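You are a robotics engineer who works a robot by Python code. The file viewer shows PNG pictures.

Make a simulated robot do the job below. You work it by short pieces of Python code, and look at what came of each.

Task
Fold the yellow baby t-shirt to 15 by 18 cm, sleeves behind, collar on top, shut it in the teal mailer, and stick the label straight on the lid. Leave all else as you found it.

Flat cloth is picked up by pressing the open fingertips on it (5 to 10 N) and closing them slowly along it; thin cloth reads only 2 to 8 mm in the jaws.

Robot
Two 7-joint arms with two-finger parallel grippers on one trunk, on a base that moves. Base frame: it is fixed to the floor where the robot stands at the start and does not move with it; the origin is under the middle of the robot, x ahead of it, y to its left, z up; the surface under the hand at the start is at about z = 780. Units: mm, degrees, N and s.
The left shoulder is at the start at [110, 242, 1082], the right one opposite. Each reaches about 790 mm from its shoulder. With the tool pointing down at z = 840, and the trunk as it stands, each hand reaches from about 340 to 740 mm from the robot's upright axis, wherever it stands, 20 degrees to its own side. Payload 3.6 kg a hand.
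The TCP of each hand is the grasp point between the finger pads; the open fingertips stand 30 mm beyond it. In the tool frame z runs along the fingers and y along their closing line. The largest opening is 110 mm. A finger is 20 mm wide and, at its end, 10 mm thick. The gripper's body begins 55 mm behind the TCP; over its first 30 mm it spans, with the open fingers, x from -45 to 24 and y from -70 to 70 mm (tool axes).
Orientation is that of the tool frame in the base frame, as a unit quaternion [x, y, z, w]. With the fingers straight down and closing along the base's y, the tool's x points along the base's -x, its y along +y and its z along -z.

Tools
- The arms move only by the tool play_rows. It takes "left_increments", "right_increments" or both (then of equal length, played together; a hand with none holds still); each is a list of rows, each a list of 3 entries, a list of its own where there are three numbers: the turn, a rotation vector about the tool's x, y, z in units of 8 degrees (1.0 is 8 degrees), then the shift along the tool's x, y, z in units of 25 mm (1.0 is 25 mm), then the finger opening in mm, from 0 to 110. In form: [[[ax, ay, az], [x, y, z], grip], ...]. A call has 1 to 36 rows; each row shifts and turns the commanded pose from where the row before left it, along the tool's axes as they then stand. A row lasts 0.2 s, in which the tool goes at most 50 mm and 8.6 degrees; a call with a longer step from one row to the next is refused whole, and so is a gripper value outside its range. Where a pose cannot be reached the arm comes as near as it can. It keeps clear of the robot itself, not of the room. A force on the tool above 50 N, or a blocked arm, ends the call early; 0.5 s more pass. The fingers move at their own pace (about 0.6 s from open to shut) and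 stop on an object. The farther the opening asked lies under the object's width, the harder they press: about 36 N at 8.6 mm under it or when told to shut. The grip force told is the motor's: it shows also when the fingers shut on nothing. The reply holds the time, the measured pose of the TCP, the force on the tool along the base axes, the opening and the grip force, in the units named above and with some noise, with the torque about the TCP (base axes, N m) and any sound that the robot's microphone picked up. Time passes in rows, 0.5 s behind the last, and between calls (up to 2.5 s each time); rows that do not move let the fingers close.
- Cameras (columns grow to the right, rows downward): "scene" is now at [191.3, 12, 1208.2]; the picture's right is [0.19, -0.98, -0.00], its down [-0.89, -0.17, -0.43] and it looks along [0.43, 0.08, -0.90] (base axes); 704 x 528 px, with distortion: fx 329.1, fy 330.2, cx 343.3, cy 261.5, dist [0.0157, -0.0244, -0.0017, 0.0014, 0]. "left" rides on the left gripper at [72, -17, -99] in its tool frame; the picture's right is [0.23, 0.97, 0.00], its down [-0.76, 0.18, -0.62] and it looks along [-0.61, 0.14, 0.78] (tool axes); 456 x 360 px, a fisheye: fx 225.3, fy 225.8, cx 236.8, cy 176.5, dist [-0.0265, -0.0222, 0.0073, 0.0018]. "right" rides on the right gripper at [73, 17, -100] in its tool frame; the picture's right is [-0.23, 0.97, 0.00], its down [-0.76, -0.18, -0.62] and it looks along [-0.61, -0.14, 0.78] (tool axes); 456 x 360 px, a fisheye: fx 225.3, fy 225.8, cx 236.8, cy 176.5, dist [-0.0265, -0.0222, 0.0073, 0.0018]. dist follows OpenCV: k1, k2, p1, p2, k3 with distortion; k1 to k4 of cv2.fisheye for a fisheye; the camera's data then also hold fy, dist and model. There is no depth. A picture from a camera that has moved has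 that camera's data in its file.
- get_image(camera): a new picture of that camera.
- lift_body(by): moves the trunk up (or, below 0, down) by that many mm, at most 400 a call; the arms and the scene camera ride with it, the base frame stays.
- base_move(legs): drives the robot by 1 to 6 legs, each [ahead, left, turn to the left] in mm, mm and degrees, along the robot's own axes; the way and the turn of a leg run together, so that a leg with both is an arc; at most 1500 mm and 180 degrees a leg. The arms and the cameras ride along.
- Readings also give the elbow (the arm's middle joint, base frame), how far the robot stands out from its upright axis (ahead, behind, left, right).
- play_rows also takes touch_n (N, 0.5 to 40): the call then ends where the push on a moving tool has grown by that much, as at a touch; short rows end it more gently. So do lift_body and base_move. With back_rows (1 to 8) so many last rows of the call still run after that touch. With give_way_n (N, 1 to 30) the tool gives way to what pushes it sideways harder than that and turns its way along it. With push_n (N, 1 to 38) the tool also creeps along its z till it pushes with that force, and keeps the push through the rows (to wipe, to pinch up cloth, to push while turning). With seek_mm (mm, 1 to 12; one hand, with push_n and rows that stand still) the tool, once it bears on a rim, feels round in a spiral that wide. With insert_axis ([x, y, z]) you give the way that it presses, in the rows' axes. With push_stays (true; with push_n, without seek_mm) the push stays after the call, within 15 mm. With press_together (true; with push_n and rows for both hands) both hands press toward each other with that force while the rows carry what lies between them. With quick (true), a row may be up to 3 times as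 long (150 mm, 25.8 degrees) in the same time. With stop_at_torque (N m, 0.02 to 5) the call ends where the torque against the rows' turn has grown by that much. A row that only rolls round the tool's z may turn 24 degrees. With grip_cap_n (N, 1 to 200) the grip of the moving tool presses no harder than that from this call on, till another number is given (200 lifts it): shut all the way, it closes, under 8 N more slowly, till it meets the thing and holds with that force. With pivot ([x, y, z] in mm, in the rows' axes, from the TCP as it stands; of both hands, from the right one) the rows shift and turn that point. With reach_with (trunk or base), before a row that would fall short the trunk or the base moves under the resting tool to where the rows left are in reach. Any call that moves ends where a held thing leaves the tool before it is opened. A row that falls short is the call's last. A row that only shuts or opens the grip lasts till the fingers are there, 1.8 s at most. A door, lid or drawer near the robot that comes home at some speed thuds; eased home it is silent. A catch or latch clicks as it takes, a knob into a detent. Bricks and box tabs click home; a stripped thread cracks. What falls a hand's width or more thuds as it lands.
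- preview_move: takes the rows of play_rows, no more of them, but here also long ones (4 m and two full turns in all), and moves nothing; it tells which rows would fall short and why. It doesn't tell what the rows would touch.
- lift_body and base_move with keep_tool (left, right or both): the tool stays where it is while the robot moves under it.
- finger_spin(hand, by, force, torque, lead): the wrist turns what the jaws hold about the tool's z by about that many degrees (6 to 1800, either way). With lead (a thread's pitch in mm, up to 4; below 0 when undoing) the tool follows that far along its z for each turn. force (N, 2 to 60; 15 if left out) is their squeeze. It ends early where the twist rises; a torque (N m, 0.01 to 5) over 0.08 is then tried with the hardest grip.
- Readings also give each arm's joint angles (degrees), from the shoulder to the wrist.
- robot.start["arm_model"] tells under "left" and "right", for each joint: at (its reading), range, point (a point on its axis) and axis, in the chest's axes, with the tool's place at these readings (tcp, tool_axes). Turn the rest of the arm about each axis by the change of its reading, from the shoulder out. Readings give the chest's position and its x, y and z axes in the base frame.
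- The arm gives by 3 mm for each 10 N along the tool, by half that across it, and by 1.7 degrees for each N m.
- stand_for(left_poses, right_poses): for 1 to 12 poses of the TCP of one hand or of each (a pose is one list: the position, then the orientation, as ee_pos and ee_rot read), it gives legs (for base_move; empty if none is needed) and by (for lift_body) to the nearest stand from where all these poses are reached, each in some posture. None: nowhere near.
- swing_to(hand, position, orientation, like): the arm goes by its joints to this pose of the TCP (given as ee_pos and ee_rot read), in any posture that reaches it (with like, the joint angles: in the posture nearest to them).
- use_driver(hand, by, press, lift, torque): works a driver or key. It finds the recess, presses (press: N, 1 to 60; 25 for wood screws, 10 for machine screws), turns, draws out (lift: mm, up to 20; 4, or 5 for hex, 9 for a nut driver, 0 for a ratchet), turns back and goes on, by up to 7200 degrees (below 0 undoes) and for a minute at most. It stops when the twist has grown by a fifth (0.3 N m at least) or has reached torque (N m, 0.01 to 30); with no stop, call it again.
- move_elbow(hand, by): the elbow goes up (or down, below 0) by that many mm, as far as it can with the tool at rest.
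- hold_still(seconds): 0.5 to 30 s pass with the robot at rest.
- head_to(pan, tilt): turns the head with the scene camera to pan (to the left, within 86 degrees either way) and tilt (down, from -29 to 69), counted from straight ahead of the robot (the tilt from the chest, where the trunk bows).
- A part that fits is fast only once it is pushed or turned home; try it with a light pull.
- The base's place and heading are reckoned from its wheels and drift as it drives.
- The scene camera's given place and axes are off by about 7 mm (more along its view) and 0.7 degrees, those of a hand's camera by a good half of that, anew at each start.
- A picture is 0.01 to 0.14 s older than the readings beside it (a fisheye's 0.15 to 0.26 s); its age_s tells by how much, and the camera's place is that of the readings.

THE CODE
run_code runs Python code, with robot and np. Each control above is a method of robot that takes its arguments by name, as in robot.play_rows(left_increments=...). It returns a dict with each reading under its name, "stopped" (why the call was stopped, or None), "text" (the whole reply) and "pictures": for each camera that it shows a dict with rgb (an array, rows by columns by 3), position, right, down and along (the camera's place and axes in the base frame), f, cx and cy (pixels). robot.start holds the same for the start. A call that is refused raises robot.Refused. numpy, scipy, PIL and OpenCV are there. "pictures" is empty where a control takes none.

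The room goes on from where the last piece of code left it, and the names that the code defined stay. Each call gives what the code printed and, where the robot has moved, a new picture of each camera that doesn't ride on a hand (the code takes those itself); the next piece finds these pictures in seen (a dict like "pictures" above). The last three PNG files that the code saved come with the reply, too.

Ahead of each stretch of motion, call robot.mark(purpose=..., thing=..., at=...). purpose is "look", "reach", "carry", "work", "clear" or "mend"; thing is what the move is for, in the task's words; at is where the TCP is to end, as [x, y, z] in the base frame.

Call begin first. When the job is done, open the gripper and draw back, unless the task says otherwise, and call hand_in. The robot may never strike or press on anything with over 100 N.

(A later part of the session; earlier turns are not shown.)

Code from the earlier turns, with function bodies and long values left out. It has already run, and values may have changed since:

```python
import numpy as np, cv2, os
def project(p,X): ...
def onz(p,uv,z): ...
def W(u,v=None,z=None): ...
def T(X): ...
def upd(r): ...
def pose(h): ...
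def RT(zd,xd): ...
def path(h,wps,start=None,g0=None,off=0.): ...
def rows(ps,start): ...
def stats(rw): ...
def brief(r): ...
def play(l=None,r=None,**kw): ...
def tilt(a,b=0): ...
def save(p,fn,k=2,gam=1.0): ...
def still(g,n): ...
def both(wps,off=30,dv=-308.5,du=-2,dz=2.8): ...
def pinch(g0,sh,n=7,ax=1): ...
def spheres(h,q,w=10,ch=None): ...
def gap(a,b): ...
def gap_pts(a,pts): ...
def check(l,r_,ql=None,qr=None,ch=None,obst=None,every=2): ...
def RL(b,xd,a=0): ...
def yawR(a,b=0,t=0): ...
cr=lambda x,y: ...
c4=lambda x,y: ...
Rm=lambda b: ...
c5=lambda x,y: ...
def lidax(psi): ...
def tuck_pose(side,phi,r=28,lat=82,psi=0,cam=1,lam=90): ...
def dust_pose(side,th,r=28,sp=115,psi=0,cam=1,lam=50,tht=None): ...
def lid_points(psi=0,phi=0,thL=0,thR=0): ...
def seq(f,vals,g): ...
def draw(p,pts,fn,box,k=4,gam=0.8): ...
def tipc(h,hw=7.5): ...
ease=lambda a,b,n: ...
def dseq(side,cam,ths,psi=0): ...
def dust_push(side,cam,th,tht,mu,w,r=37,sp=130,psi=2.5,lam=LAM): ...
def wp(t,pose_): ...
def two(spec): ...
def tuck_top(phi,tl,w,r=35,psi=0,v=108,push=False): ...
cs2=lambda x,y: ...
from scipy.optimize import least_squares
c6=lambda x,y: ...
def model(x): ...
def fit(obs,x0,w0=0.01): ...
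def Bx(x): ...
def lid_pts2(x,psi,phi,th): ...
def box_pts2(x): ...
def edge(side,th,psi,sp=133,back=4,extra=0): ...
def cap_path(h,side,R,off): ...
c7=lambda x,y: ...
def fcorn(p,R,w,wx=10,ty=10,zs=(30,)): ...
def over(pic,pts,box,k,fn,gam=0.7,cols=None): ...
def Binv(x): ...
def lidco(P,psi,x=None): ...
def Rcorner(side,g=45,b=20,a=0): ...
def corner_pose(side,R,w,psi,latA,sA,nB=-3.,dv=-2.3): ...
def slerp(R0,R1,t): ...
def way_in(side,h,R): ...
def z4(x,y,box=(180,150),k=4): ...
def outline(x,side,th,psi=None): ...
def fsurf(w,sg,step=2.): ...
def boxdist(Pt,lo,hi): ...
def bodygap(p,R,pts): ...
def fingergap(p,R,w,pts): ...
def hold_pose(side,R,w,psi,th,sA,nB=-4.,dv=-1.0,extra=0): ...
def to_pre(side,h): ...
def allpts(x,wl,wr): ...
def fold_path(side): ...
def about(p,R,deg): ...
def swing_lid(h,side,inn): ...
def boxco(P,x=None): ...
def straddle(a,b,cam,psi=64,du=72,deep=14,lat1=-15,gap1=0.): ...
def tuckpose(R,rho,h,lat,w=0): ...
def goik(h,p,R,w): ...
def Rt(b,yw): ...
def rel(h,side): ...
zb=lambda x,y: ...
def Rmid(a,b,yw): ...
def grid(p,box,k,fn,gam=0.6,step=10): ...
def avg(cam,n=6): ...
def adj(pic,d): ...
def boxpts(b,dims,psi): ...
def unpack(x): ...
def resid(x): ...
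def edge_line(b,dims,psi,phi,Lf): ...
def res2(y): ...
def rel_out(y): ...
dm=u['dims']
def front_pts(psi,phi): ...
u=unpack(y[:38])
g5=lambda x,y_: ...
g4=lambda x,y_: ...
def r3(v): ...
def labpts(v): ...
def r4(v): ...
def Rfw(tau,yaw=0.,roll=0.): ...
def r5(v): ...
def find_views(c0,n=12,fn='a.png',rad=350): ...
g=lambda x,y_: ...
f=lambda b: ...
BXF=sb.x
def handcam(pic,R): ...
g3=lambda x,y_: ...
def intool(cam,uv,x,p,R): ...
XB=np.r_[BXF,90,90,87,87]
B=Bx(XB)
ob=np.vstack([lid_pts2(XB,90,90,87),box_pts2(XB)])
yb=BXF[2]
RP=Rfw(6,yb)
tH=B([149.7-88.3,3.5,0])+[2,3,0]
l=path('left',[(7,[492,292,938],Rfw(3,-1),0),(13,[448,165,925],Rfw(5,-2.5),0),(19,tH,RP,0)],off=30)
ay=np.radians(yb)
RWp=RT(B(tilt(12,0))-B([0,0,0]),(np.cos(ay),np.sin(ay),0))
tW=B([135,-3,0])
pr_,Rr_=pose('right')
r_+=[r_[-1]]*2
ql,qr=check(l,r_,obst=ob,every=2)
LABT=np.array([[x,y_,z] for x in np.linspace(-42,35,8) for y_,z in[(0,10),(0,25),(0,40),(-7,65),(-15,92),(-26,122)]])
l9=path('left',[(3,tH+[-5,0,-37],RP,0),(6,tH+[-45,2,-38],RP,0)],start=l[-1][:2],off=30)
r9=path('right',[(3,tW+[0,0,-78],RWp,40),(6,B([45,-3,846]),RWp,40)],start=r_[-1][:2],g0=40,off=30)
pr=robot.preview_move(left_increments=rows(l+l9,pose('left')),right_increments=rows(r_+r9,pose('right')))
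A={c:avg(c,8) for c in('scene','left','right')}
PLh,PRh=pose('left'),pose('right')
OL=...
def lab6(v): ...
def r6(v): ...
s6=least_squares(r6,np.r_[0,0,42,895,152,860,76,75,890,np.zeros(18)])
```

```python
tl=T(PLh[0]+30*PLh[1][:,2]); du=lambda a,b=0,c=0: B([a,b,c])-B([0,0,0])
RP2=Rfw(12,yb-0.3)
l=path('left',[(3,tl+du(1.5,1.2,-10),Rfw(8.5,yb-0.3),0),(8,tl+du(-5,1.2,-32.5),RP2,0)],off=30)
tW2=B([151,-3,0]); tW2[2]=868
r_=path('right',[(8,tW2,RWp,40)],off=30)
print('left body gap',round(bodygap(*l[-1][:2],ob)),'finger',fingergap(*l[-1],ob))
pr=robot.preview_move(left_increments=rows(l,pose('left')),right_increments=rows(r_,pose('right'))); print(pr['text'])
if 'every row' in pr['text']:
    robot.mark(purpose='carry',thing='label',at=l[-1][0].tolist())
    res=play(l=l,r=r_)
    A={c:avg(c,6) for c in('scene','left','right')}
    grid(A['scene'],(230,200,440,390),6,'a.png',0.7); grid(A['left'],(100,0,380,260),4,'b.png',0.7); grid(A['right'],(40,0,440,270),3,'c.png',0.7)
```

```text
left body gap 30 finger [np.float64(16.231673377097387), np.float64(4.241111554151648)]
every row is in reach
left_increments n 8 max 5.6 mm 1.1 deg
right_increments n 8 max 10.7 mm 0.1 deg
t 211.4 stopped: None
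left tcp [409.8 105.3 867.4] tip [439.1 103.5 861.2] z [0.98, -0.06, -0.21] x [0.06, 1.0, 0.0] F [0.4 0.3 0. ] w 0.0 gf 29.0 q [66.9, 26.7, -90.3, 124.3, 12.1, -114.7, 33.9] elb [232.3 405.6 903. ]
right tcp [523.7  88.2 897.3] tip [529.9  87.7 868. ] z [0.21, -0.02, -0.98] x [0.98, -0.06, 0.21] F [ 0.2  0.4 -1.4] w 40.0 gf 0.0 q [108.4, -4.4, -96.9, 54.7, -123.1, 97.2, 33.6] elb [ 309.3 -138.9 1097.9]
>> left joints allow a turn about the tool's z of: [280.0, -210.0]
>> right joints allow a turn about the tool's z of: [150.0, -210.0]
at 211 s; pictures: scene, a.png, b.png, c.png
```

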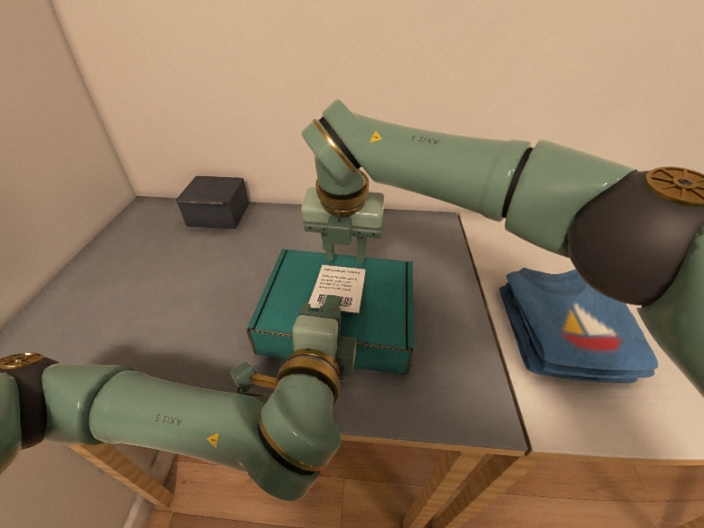

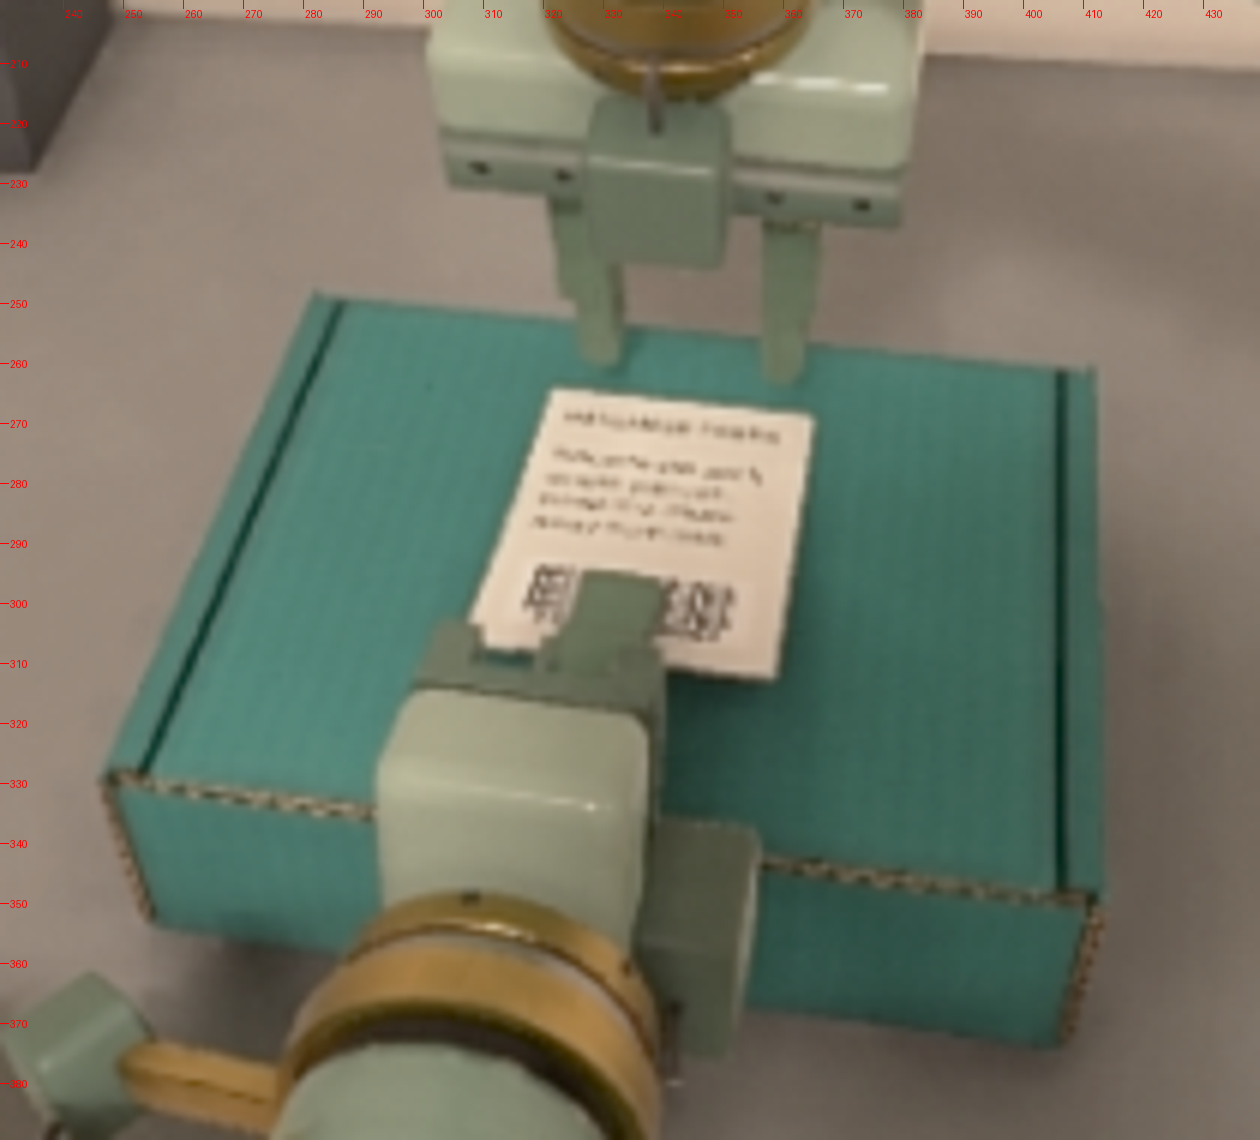

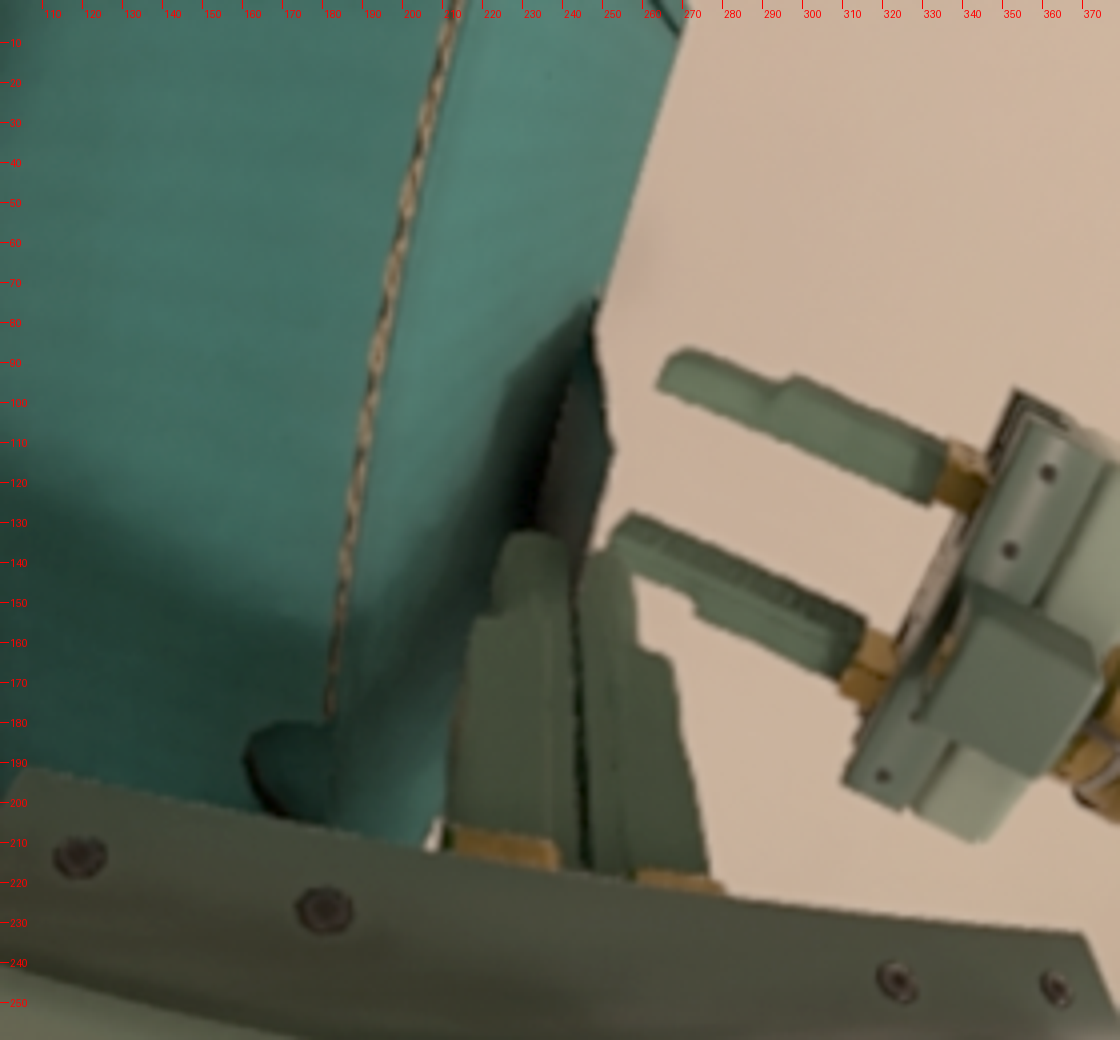

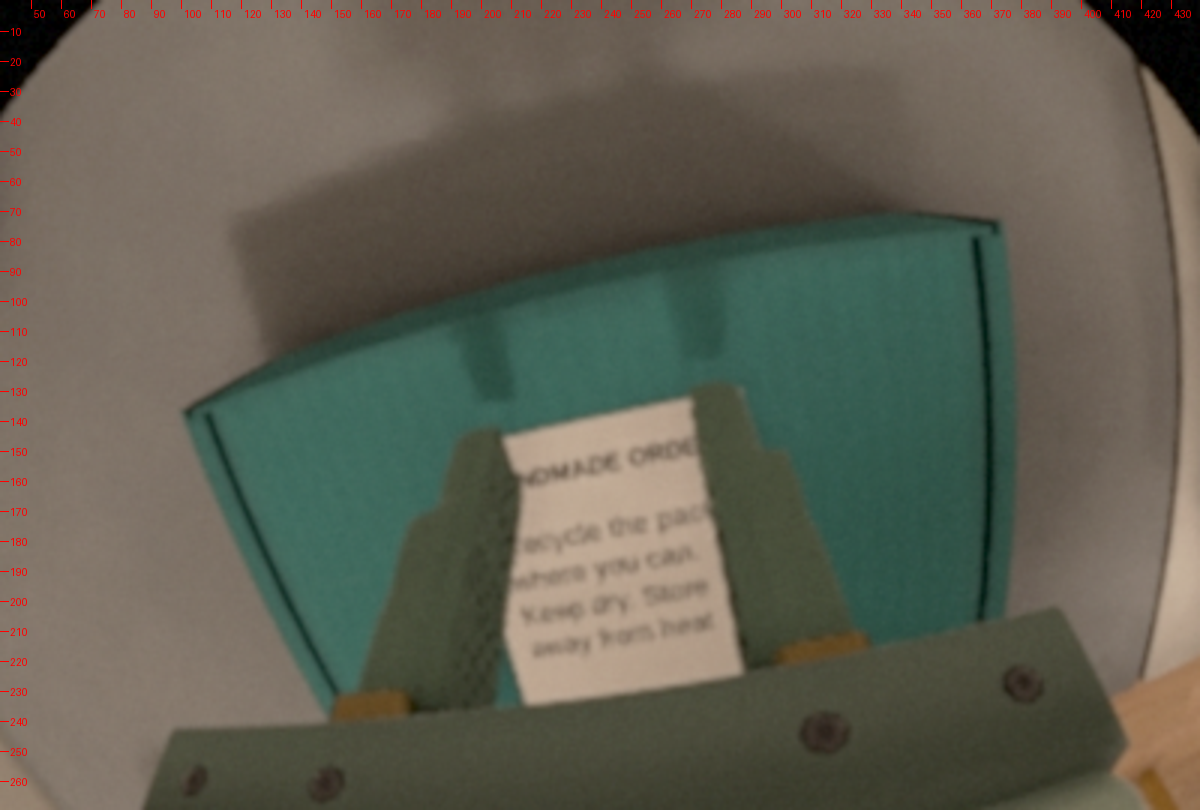

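```python
cs=adj(A['scene'],u['sc']+s6.x[9:15]); Bi=Binv(BXF)
for nm,q,z in[('FL',(321.2,264.2),845),('FR',(365.5,268.7),845),('NR',(230+777/6-.5,200+681/6-.5),863.5)]: print(nm,np.round(Bi(T(onz(cs,q,z))),1))
t1=B([145,-2,0]); 
r_=path('right',[(2,[t1[0],t1[1],857],RWp,40),(8,[t1[0],t1[1],841],RWp,40)],off=30)
robot.mark(purpose='work',thing='label',at=r_[-1][0].tolist())
res=play(r=r_,touch_n=5)
A={c:avg(c,4) for c in('scene','left','right')}
grid(A['scene'],(230,200,440,390),5,'a.png',0.7); grid(A['left'],(100,0,380,260),4,'b.png',0.7)
```

```text
FL [[149.   38.5 845. ]]
FR [[149.2 -38.8 845. ]]
NR [[ 37.3 -38.8 863.5]]
right_increments n 8 max 7.0 mm 0.1 deg
t 213.3 stopped: stopped in row 6 (right hand): the force on the tool changed by as much as was asked; the commanded pose now lies on the row's line, as far along as the tool got
left tcp [409.9 105.2 867.5] tip [439.2 103.5 861.3] z [0.98, -0.06, -0.21] x [0.06, 1.0, 0.0] F [-0.3  0.1  0.5] w 0.0 gf 28.7 q [67.0, 26.7, -90.3, 124.3, 12.1, -114.7, 33.9] elb [232.3 405.6 903. ]
right tcp [517.5  89.  878.9] tip [523.7  88.5 849.6] z [0.21, -0.02, -0.98] x [0.98, -0.06, 0.21] F [-0.1 -0.3 -0.1] w 40.0 gf 0.1 q [106.6, -3.7, -97.3, 56.9, -124.1, 95.6, 36.3] elb [ 309.3 -143.  1087.9]
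>> right joints allow a turn about the tool's z of: [150.0, -210.0]
>> stopped in row 6 (right hand): the force on the tool changed by as much as was asked; the commanded pose now lies on the row's line, as far along as the tool got
at 213 s; pictures: scene, a.png, b.png
```

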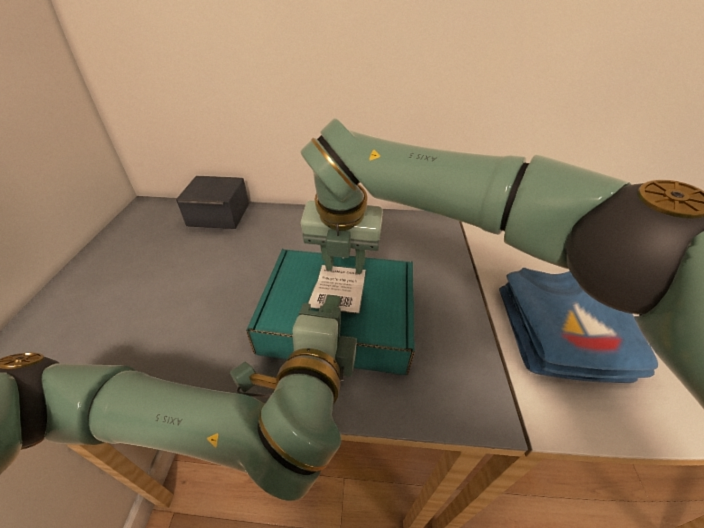

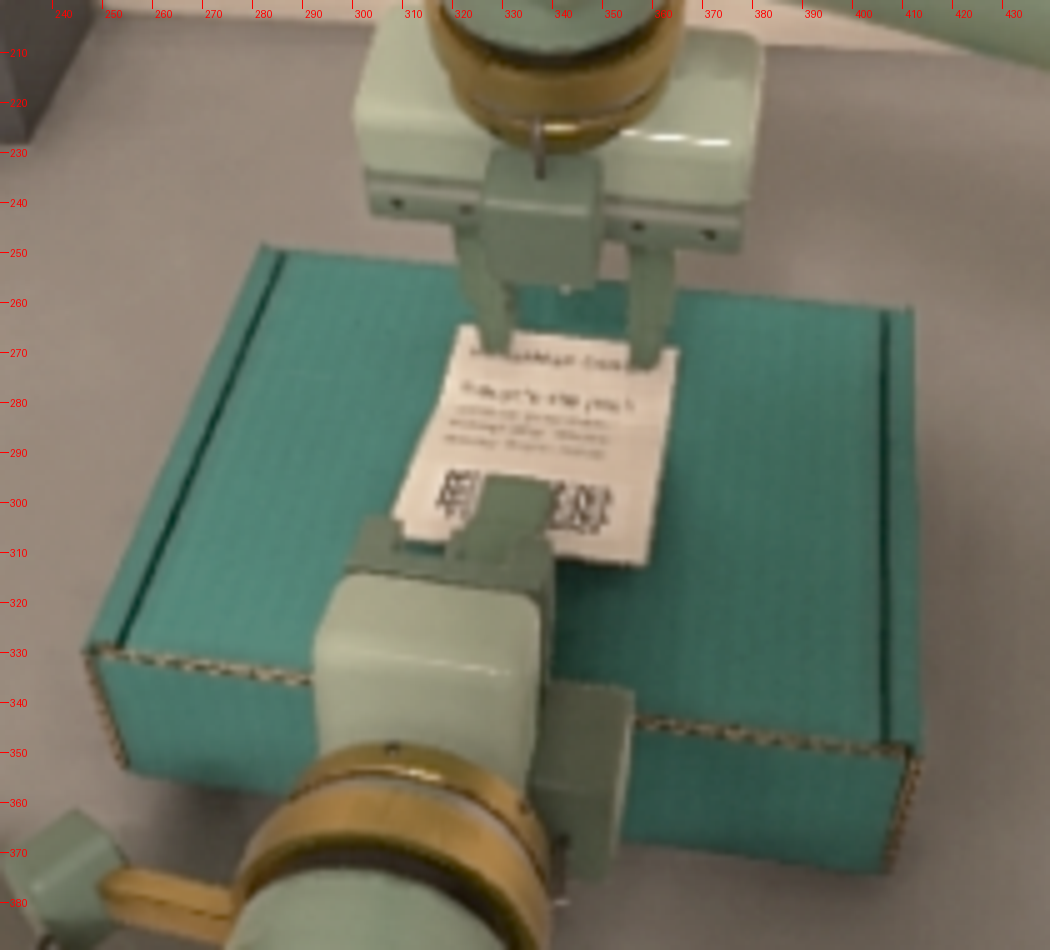

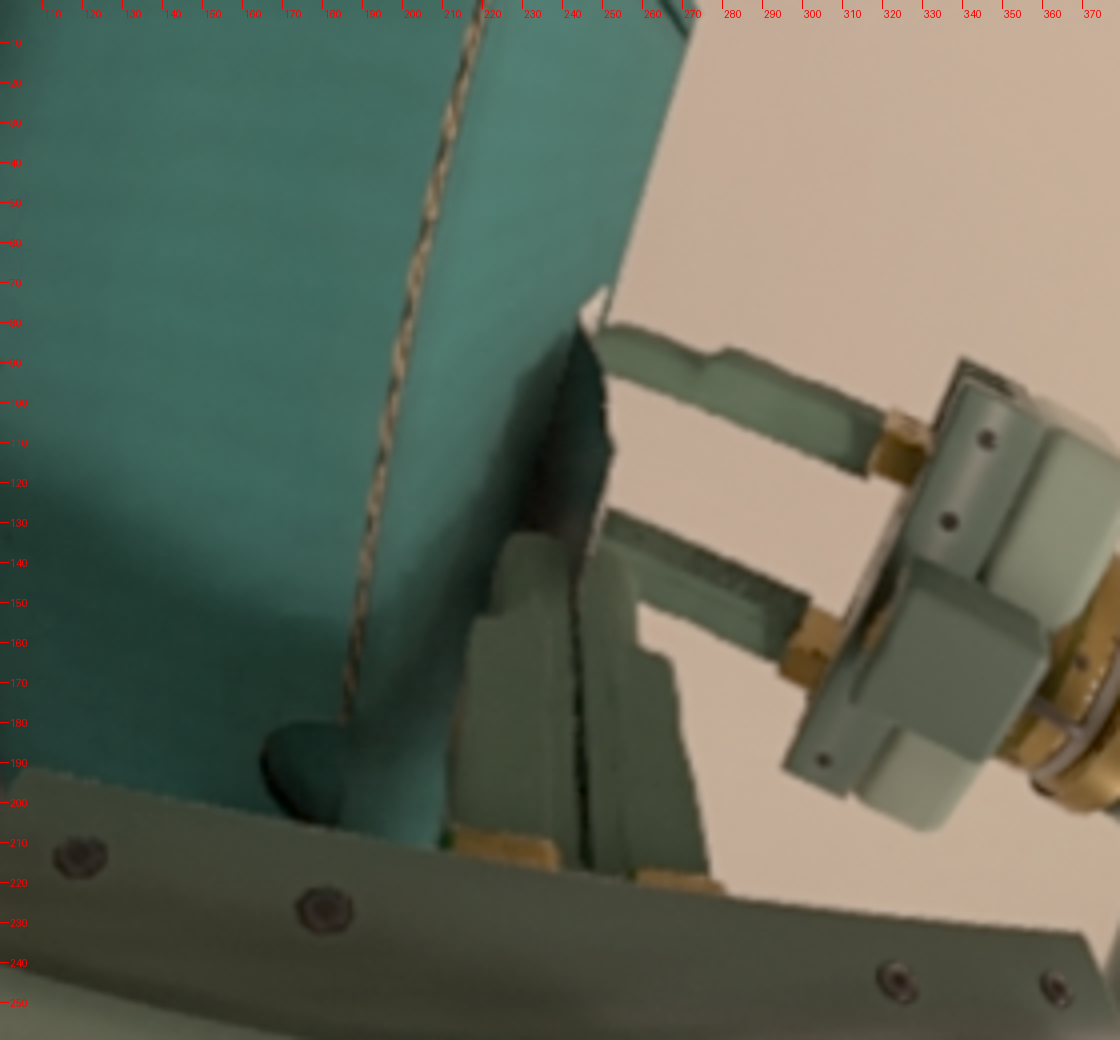

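```python
pr_,Rr_=pose('right')
robot.mark(purpose='work',thing='label',at=pr_.tolist())
res=upd(robot.play_rows(right_increments=[[[0,0,0],[0,0,0],40]]*3,push_n=5,push_stays=True)); brief(res)
pl,Rl=pose('left'); tl=T(pl+30*Rl[:,2])
P_=lambda a,c,g_: (W(tl+du(a,0,c))-30*Rl[:,2],Rl,g_)
l=[P_(0,0.5,7),P_(-3,1,7),P_(-14,1,7),P_(-28,1,7),P_(-38,0.5,7),P_(-40,0,7)]
robot.mark(purpose='clear',thing='label',at=l[-1][0].tolist())
res=play(l=l)
A={c:avg(c,4) for c in('scene','left','right')}
grid(A['scene'],(230,200,440,390),5,'a.png',0.7); grid(A['left'],(100,0,380,260),4,'b.png',0.7)
```

```text
t 214.0 stopped: None
left tcp [409.9 105.2 867.6] tip [439.2 103.5 861.4] z [0.98, -0.06, -0.21] x [0.06, 1.0, 0.01] F [ 1.   0.4 -0.2] w 0.0 gf 29.6 q [67.0, 26.7, -90.3, 124.2, 12.1, -114.6, 33.9] elb [232.3 405.6 903. ]
right tcp [518.   89.1 878.6] tip [524.3  88.7 849.3] z [0.21, -0.01, -0.98] x [0.98, -0.06, 0.21] F [-1.2 -0.7  5.8] w 39.8 gf 0.1 q [106.5, -3.8, -97.3, 56.6, -124.0, 95.4, 36.1] elb [ 309.2 -142.2 1087.9]
>> right joints allow a turn about the tool's z of: [150.0, -210.0]
left_increments n 6 max 14.0 mm 0.0 deg
t 215.9 stopped: None
left tcp [369.8 107.7 867.7] tip [399.1 105.9 861.4] z [0.98, -0.06, -0.21] x [0.06, 1.0, 0.01] F [0.4 0.4 0. ] w 6.2 gf 0.1 q [61.2, 26.7, -90.0, 130.3, 10.1, -121.6, 33.7] elb [213.5 405.5 881.1]
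right tcp [518.   89.1 878.5] tip [524.3  88.7 849.2] z [0.21, -0.01, -0.98] x [0.98, -0.06, 0.21] F [-1.1 -1.2  4.9] w 39.8 gf 0.1 q [106.5, -3.8, -97.3, 56.6, -124.0, 95.4, 36.1] elb [ 310.3 -141.6 1087.9]
>> left joints allow a turn about the tool's z of: [290.0, -210.0]
at 216 s; pictures: scene, a.png, b.png
```

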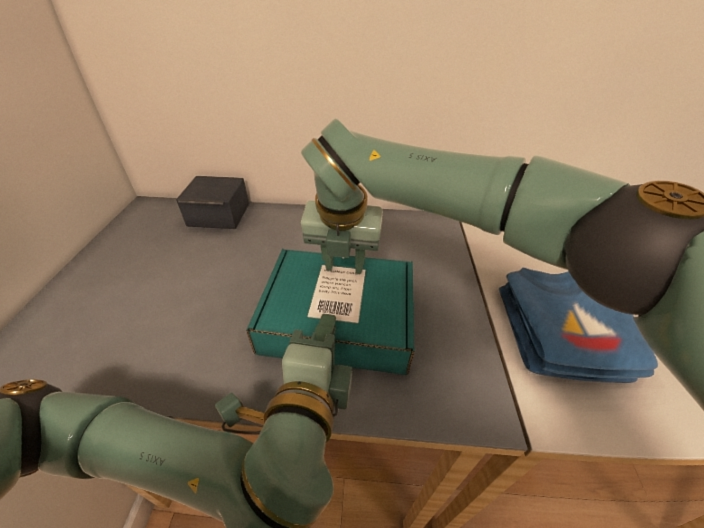

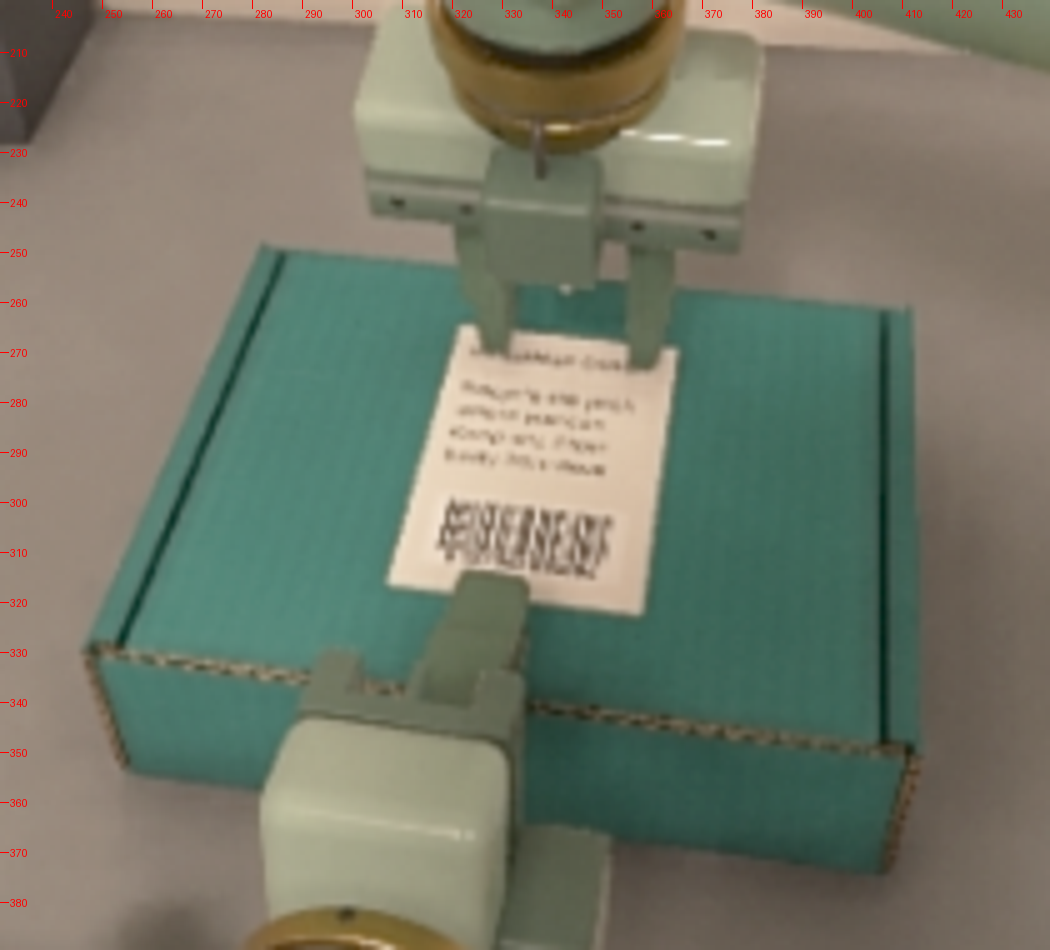

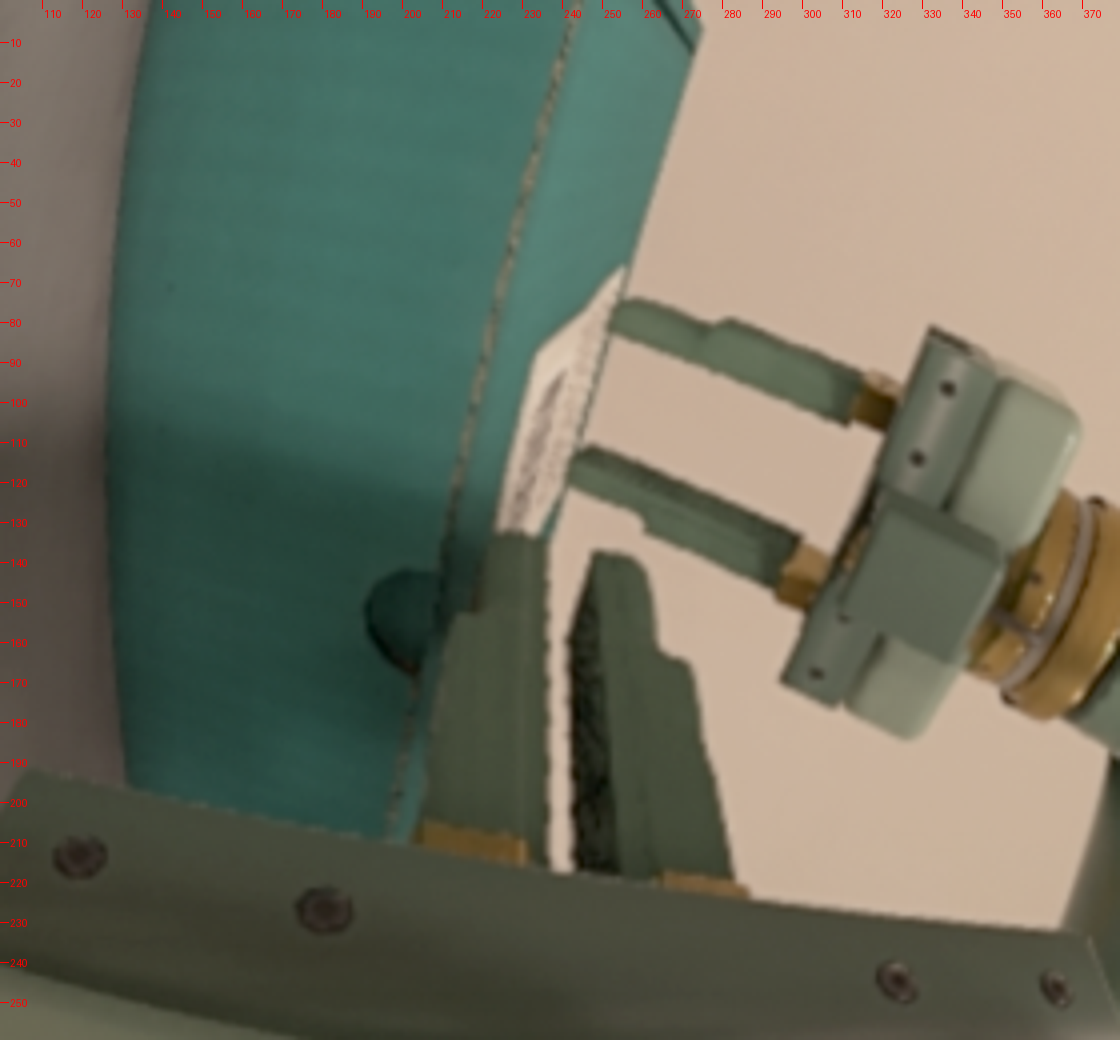

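```python
pl,Rl=pose('left')
dn=lambda d: [[0,0,0],(Rl.T@np.array([0,0,-d])/25).tolist(),7]
robot.mark(purpose='work',thing='lid of the teal mailer',at=(pl+[0,0,-7]).tolist())
res=upd(robot.play_rows(left_increments=[dn(2)]*6+[dn(0.7)],touch_n=6,back_rows=1)); brief(res)
pr_,Rr_=pose('right'); tr=T(pr_+30*Rr_[:,2])
rw=path('right',[(10,tr+du(-94,0,-0.5),Rr_,40)],off=30)
check([(*pose('left'),7)]*10,rw,obst=ob,every=5)
pr=robot.preview_move(right_increments=rows(rw,pose('right'))); print(pr['text'])
```

```text
t 217.7 stopped: stopped in row 7 (left hand): the force on the tool changed by as much as was asked; the commanded pose now lies on the row's line, as far along as the tool got
left tcp [369.2 107.6 860.3] tip [398.5 105.8 854.2] z [0.98, -0.06, -0.2] x [0.06, 1.0, 0.0] F [-0.  -0.2  2.2] w 5.8 gf 0.1 q [61.5, 26.8, -91.8, 129.2, 9.1, -121.2, 35.4] elb [213.3 406.3 882.1]
right tcp [518.3  89.3 877.5] tip [524.5  88.9 848.2] z [0.21, -0.01, -0.98] x [0.98, -0.06, 0.21] F [-0.9 -0.9  5.8] w 39.8 gf 0.0 q [106.3, -3.9, -97.3, 56.4, -124.0, 95.2, 36.1] elb [ 309.2 -142.2 1087.1]
>> left joints allow a turn about the tool's z of: [290.0, -210.0]
>> stopped in row 7 (left hand): the force on the tool changed by as much as was asked; the commanded pose now lies on the row's line, as far along as the tool got
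5 err 0 0 arms 64 obst -8 3 vmax 462 qL [62, 27, -92, 129, 9, -121, 35] qR [107, 1, -97, 72, -126, 97, 47]
10 err 0 0 arms 20 obst -8 3 vmax 462 qL [62, 27, -92, 129, 9, -121, 35] qR [108, 3, -97, 85, -129, 99, 56]
every row is in reach
at 218 s; pictures: scene
```

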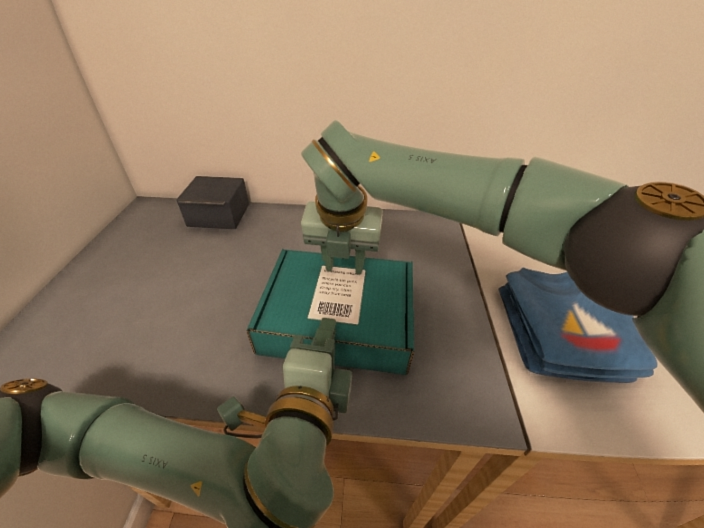

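```python
res=upd(robot.play_rows(left_increments=[dn(1.3)])); brief(res)
pr_,Rr_=pose('right'); tr=T(pr_+30*Rr_[:,2])
rw=path('right',[(10,tr+du(-94,0,-1.0),Rr_,40)],off=30)
robot.mark(purpose='work',thing='label',at=rw[-1][0].tolist())
res=play(r=rw+[rw[-1]],push_n=5)
A={c:avg(c,4) for c in('scene','left','right')}
grid(A['scene'],(230,200,440,390),5,'a.png',0.7); grid(A['left'],(100,0,380,260),4,'b.png',0.7); grid(A['right'],(40,0,440,270),3,'c.png',0.7)
```

```text
t 218.2 stopped: None
left tcp [369.2 107.6 859.9] tip [398.5 105.7 853.9] z [0.98, -0.06, -0.2] x [0.06, 1.0, 0.0] F [-0.1 -0.1  4.5] w 5.5 gf 0.2 q [61.5, 26.8, -91.9, 129.1, 8.8, -121.1, 35.4] elb [213.3 406.3 882.1]
right tcp [518.3  89.3 877.5] tip [524.5  88.9 848.2] z [0.21, -0.01, -0.98] x [0.98, -0.06, 0.21] F [-0.8 -0.7  5.2] w 39.8 gf 0.1 q [106.2, -3.9, -97.3, 56.4, -124.1, 95.1, 36.1] elb [ 309.2 -142.2 1087.1]
>> left joints allow a turn about the tool's z of: [290.0, -210.0]
right_increments n 11 max 13.9 mm 0.0 deg
t 220.6 stopped: None
left tcp [369.  107.4 860. ] tip [398.4 105.6 854. ] z [0.98, -0.06, -0.2] x [0.06, 1.0, 0.0] F [-1.7 -0.8  4.8] w 5.5 gf 0.0 q [61.5, 26.8, -91.9, 129.1, 8.8, -121.0, 35.4] elb [213.3 406.3 882.1]
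right tcp [426.5  94.2 875.6] tip [433.   93.8 846.3] z [0.22, -0.01, -0.98] x [0.97, -0.06, 0.22] F [ 4.3 -0.5 10.7] w 40.0 gf 0.1 q [107.7, 3.4, -97.6, 85.2, -128.8, 98.3, 56.3] elb [ 313.  -181.8 1095.1]
>> right joints allow a turn about the tool's z of: [130.0, -230.0]
at 221 s; pictures: scene, a.png, b.png, c.png
```

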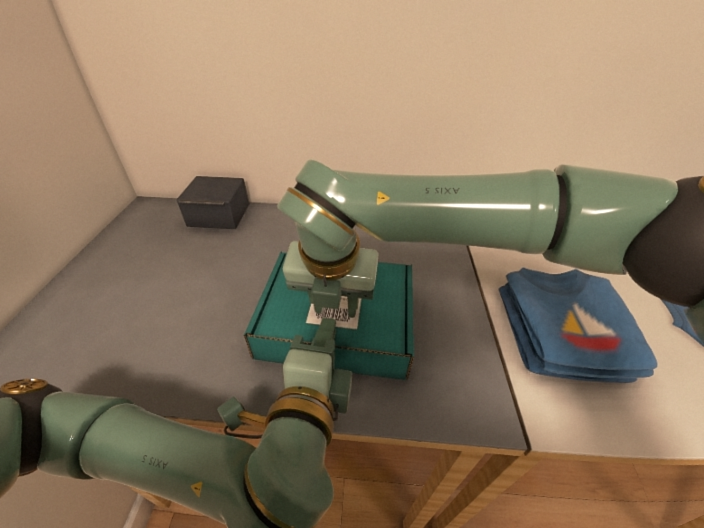

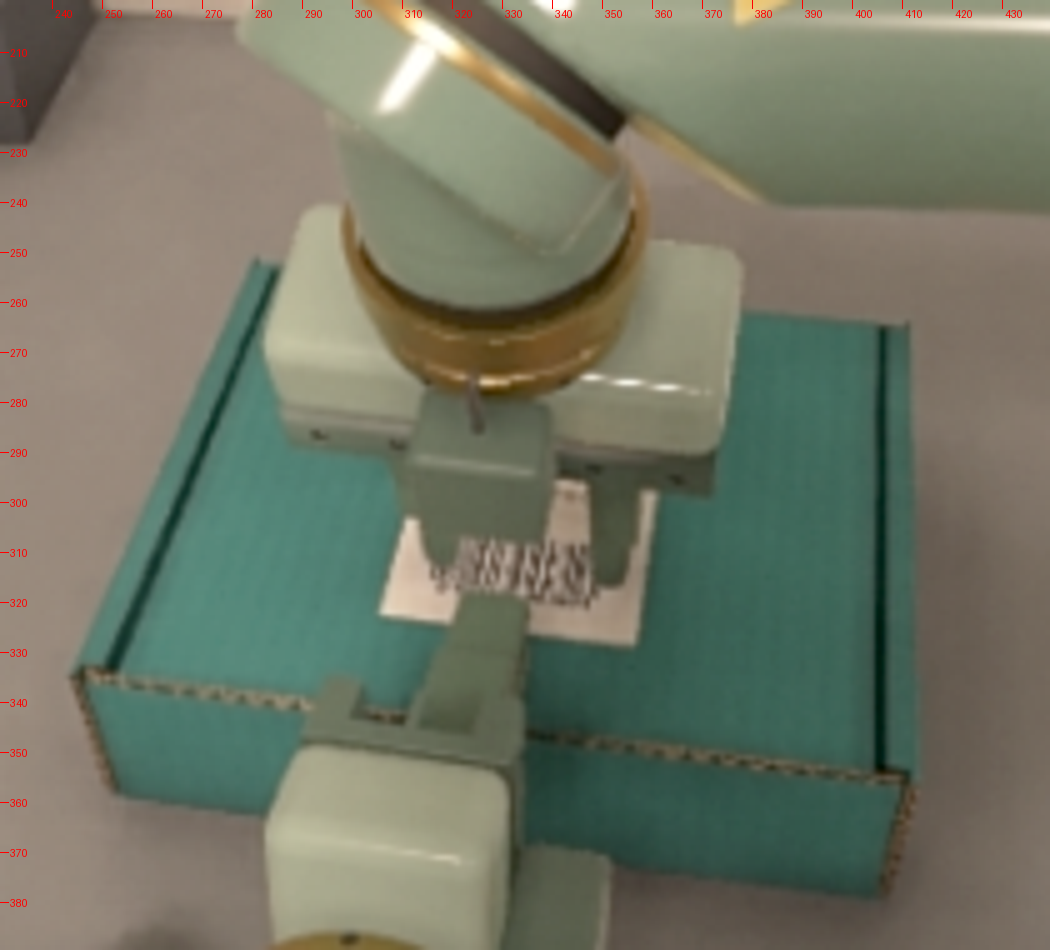

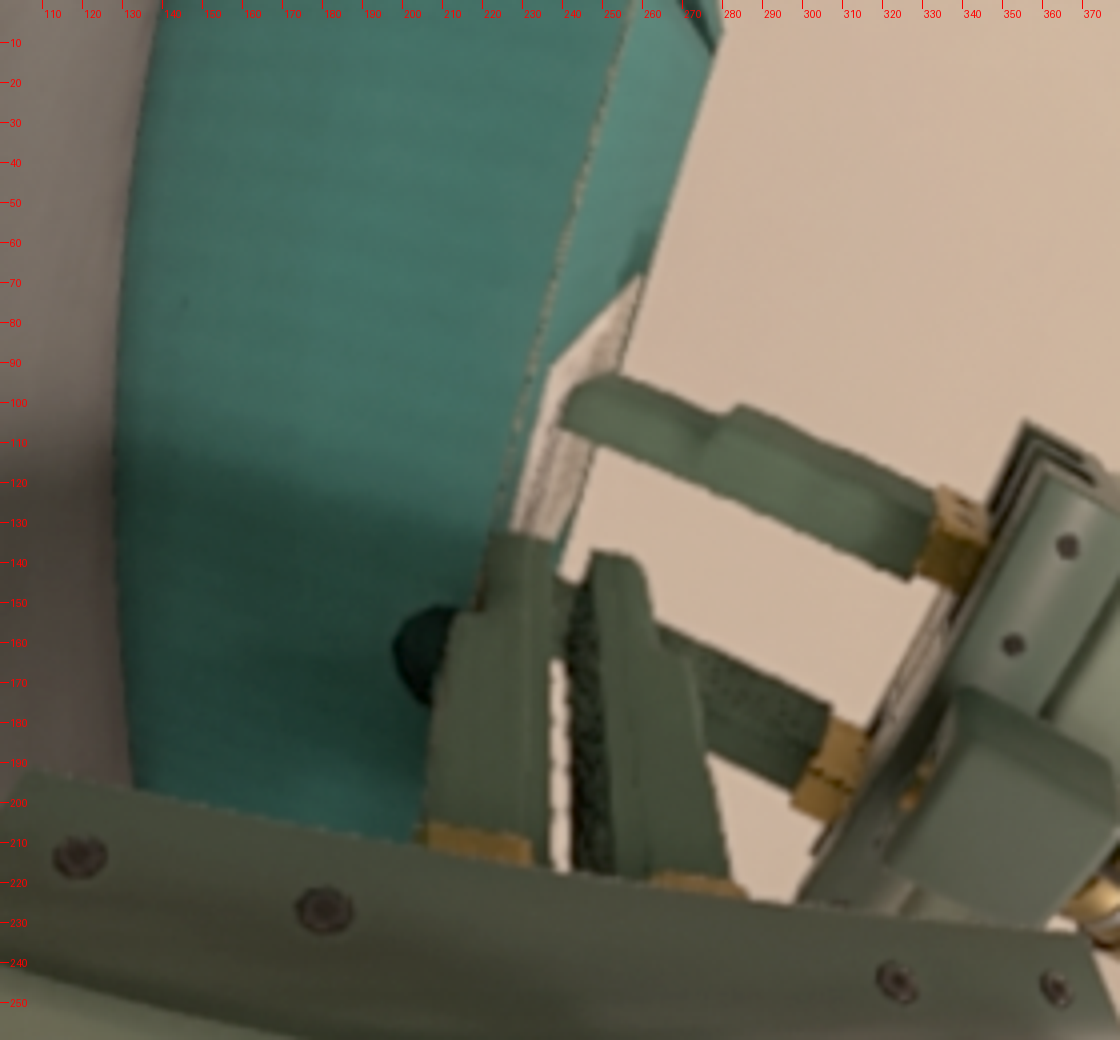

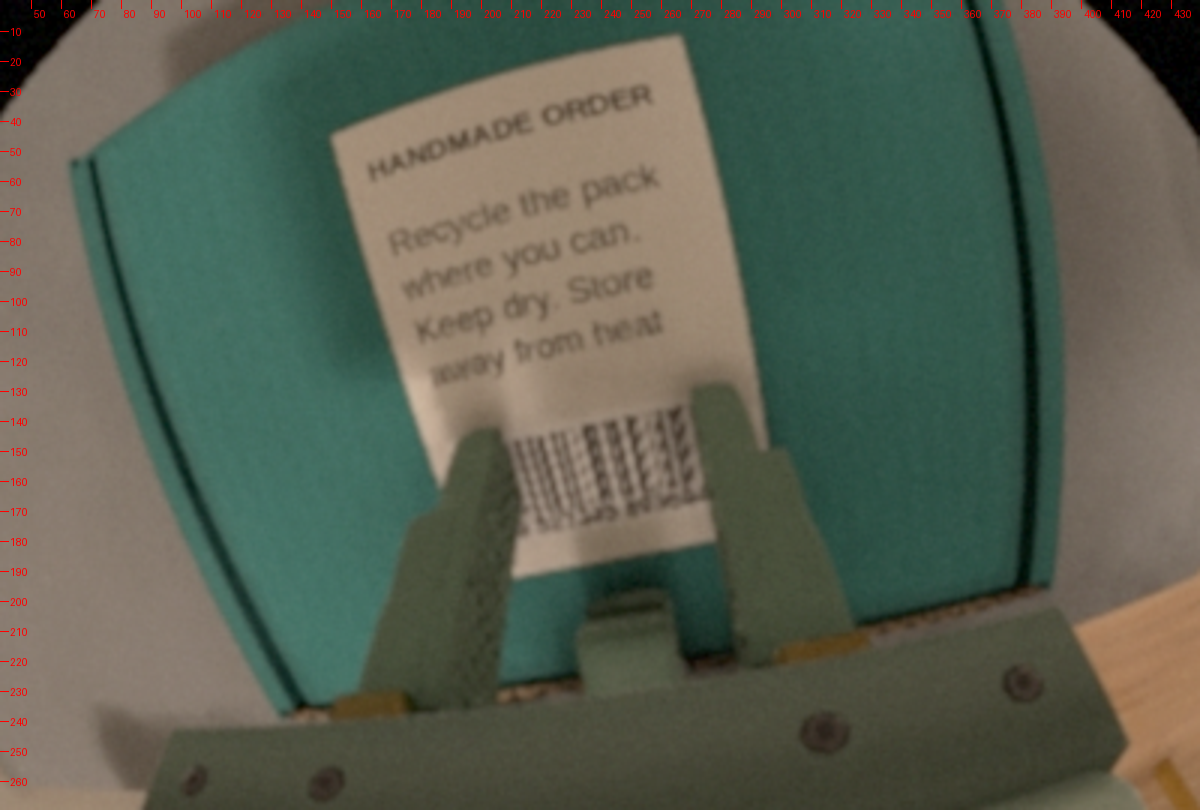

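```python
pr_,Rr_=pose('right'); tr=T(pr_+30*Rr_[:,2]); pl,Rl=pose('left'); tl=T(pl+30*Rl[:,2])
r1=[(pr_+W(du(a,0,0)),Rr_,40) for a in(-5.5,-11)]
l2=path('left',[(3,tl+[-10,8,26],Rl,16),(11,[392,250,935],Rfw(16,-8),70)],off=30)
r2=path('right',[(3,tr+du(-6,-4,38),Rr_,44),(11,[450,-60,965],Rmid(12,14,0),70)],start=r1[-1][:2],g0=40,off=30)
XB2=np.r_[BXF+[-8,0,0],90,90,87,87]; ob=np.vstack([lid_pts2(XB2,90,90,87),box_pts2(XB2)])
L=[(pl,Rl,7)]*2+l2; Rr=r1+r2
check(L,Rr,obst=ob,every=2)
print([round(min(fingergap(*x,ob))) for x in l2],[round(bodygap(*x[:2],ob)) for x in l2])
pr=robot.preview_move(left_increments=rows(L,pose('left')),right_increments=rows(Rr,pose('right'))); print(pr['text'])
if 'every row' in pr['text']:
    robot.mark(purpose='work',thing='label',at=r1[-1][0].tolist())
    res=play(r=r1)
    robot.mark(purpose='clear',thing='teal mailer',at=r2[-1][0].tolist())
    res=play(l=l2,r=r2)
    A={c:avg(c,6) for c in('scene','left','right')}
    grid(A['scene'],(230,225,440,400),6,'a.png',0.7); save(A['left'],'b.png',2,0.7); save(A['right'],'c.png',3,0.7)
```

```text
2 err 0 0 arms 12 obst -8 1 vmax 462 qL [62, 27, -92, 129, 9, -121, 35] qR [108, 4, -98, 88, -129, 99, 58]
4 err 0 0 arms 20 obst 4 24 vmax 465 qL [61, 27, -90, 132, 11, -124, 34] qR [110, 4, -96, 87, -128, 101, 56]
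6 err 0 0 arms 27 obst 17 51 vmax 476 qL [62, 30, -88, 137, 13, -125, 33] qR [113, 6, -95, 88, -126, 102, 54]
8 err 0 0 arms 82 obst 29 75 vmax 522 qL [65, 39, -86, 144, 17, -120, 31] qR [114, 16, -92, 95, -123, 101, 51]
10 err 27 0 arms 166 obst 27 99 vmax 471 qL [125, 26, -146, 144, 39, -123, 88] qR [114, 28, -88, 100, -119, 99, 44]
12 err 39 0 arms 240 obst 35 127 vmax 554 qL [127, 44, -147, 144, 17, -101, 67] qR [114, 36, -86, 102, -116, 97, 38]
13 err 40 0 arms 251 obst 38 130 vmax 567 qL [127, 48, -147, 144, 14, -96, 63] qR [114, 37, -85, 102, -115, 97, 37]
[0, 7, 17, 21, 26, 32, 38, 42, 46, 50, 50] [65, 72, 76, 79, 81, 84, 88, 92, 97, 101, 103]
left hand would fall short: row 9, 10, 11, 12, 13 (row 9: joint 4 at its end (1 is at the shoulder); short by 24.0 mm and 1.0 degrees; the last pose is in reach with the trunk moved by 50.0 mm; with reach_with the robot looks for a place from which the rows are in reach)
at 221 s; pictures: scene
```

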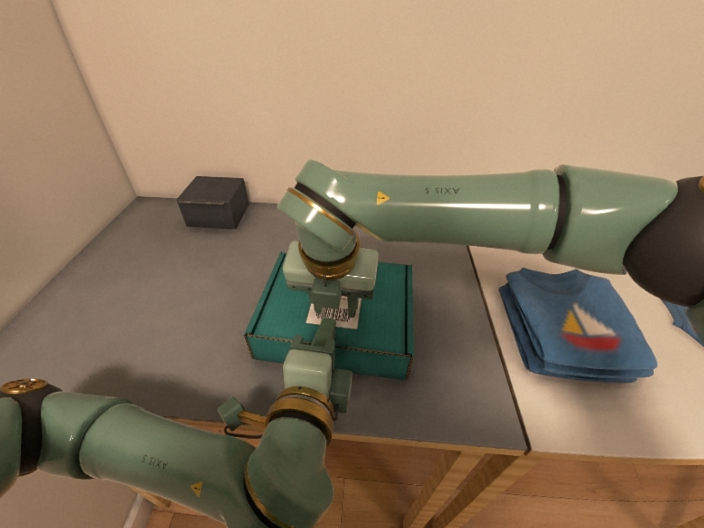

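```python
l2=path('left',[(3,tl+[-8,12,22],Rfw(13,-3),16),(7,[398,200,905],Rfw(24,-3),45),(12,[440,300,925],Rfw(36,-3),70)],off=30)
r2=path('right',[(3,tr+du(-2,-8,44),Rr_,44),(12,[455,-70,965],Rmid(12,14,0),70)],start=r1[-1][:2],g0=40,off=30)
L=[(pl,Rl,7)]*2+l2; Rr=r1+r2
print(stats(rows(L,pose('left'))),stats(rows(Rr,pose('right'))))
check(L,Rr,obst=ob,every=2)
print([round(min(fingergap(*x,ob))) for x in l2],[round(bodygap(*x[:2],ob)) for x in l2])
pr=robot.preview_move(left_increments=rows(L,pose('left')),right_increments=rows(Rr,pose('right'))); print(pr['text'])
if 'every row' in pr['text']:
    robot.mark(purpose='work',thing='label',at=r1[-1][0].tolist())
    res=play(r=r1)
    robot.mark(purpose='clear',thing='teal mailer',at=r2[-1][0].tolist())
    res=play(l=l2,r=r2)
    A={c:avg(c,6) for c in('scene','left','right')}
    grid(A['scene'],(230,225,440,400),6,'a.png',0.7); save(A['left'],'b.png',2,0.7); save(A['right'],'c.png',3,0.7)
```

```text
n 14 max 29.6 mm 3.4 deg n 14 max 28.0 mm 2.4 deg
2 err 0 0 arms 12 obst -8 1 vmax 462 qL [62, 27, -92, 129, 9, -121, 35] qR [108, 4, -98, 88, -129, 99, 58]
4 err 0 0 arms 21 obst 1 29 vmax 465 qL [61, 27, -90, 132, 11, -124, 34] qR [111, 5, -96, 87, -127, 101, 56]
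6 err 0 0 arms 34 obst 13 56 vmax 481 qL [61, 30, -85, 137, 17, -125, 32] qR [114, 7, -95, 88, -125, 102, 53]
8 err 14 0 arms 87 obst 18 77 vmax 505 qL [98, 35, -112, 141, 46, -128, 63] qR [115, 15, -92, 93, -123, 101, 50]
10 err 27 0 arms 171 obst 24 96 vmax 470 qL [138, 26, -146, 141, 47, -93, 74] qR [115, 26, -89, 98, -120, 99, 44]
12 err 0 0 arms 265 obst 66 122 vmax 571 qL [145, 49, -147, 143, 42, -76, 47] qR [114, 35, -87, 101, -116, 98, 38]
14 err 0 0 arms 297 obst 89 130 vmax 595 qL [148, 55, -147, 139, 46, -67, 33] qR [114, 39, -86, 101, -115, 97, 35]
[0, 4, 13, 16, 21, 25, 29, 32, 43, 63, 79, 85] [64, 70, 75, 78, 82, 87, 91, 92, 91, 96, 103, 107]
left hand would fall short: row 9, 10, 11 (row 9: joint 4 at its end (1 is at the shoulder); short by 25.0 mm and 3.0 degrees; another posture of the arm reaches the last pose; with reach_with the robot looks for a place from which the rows are in reach)
at 221 s; pictures: scene
```

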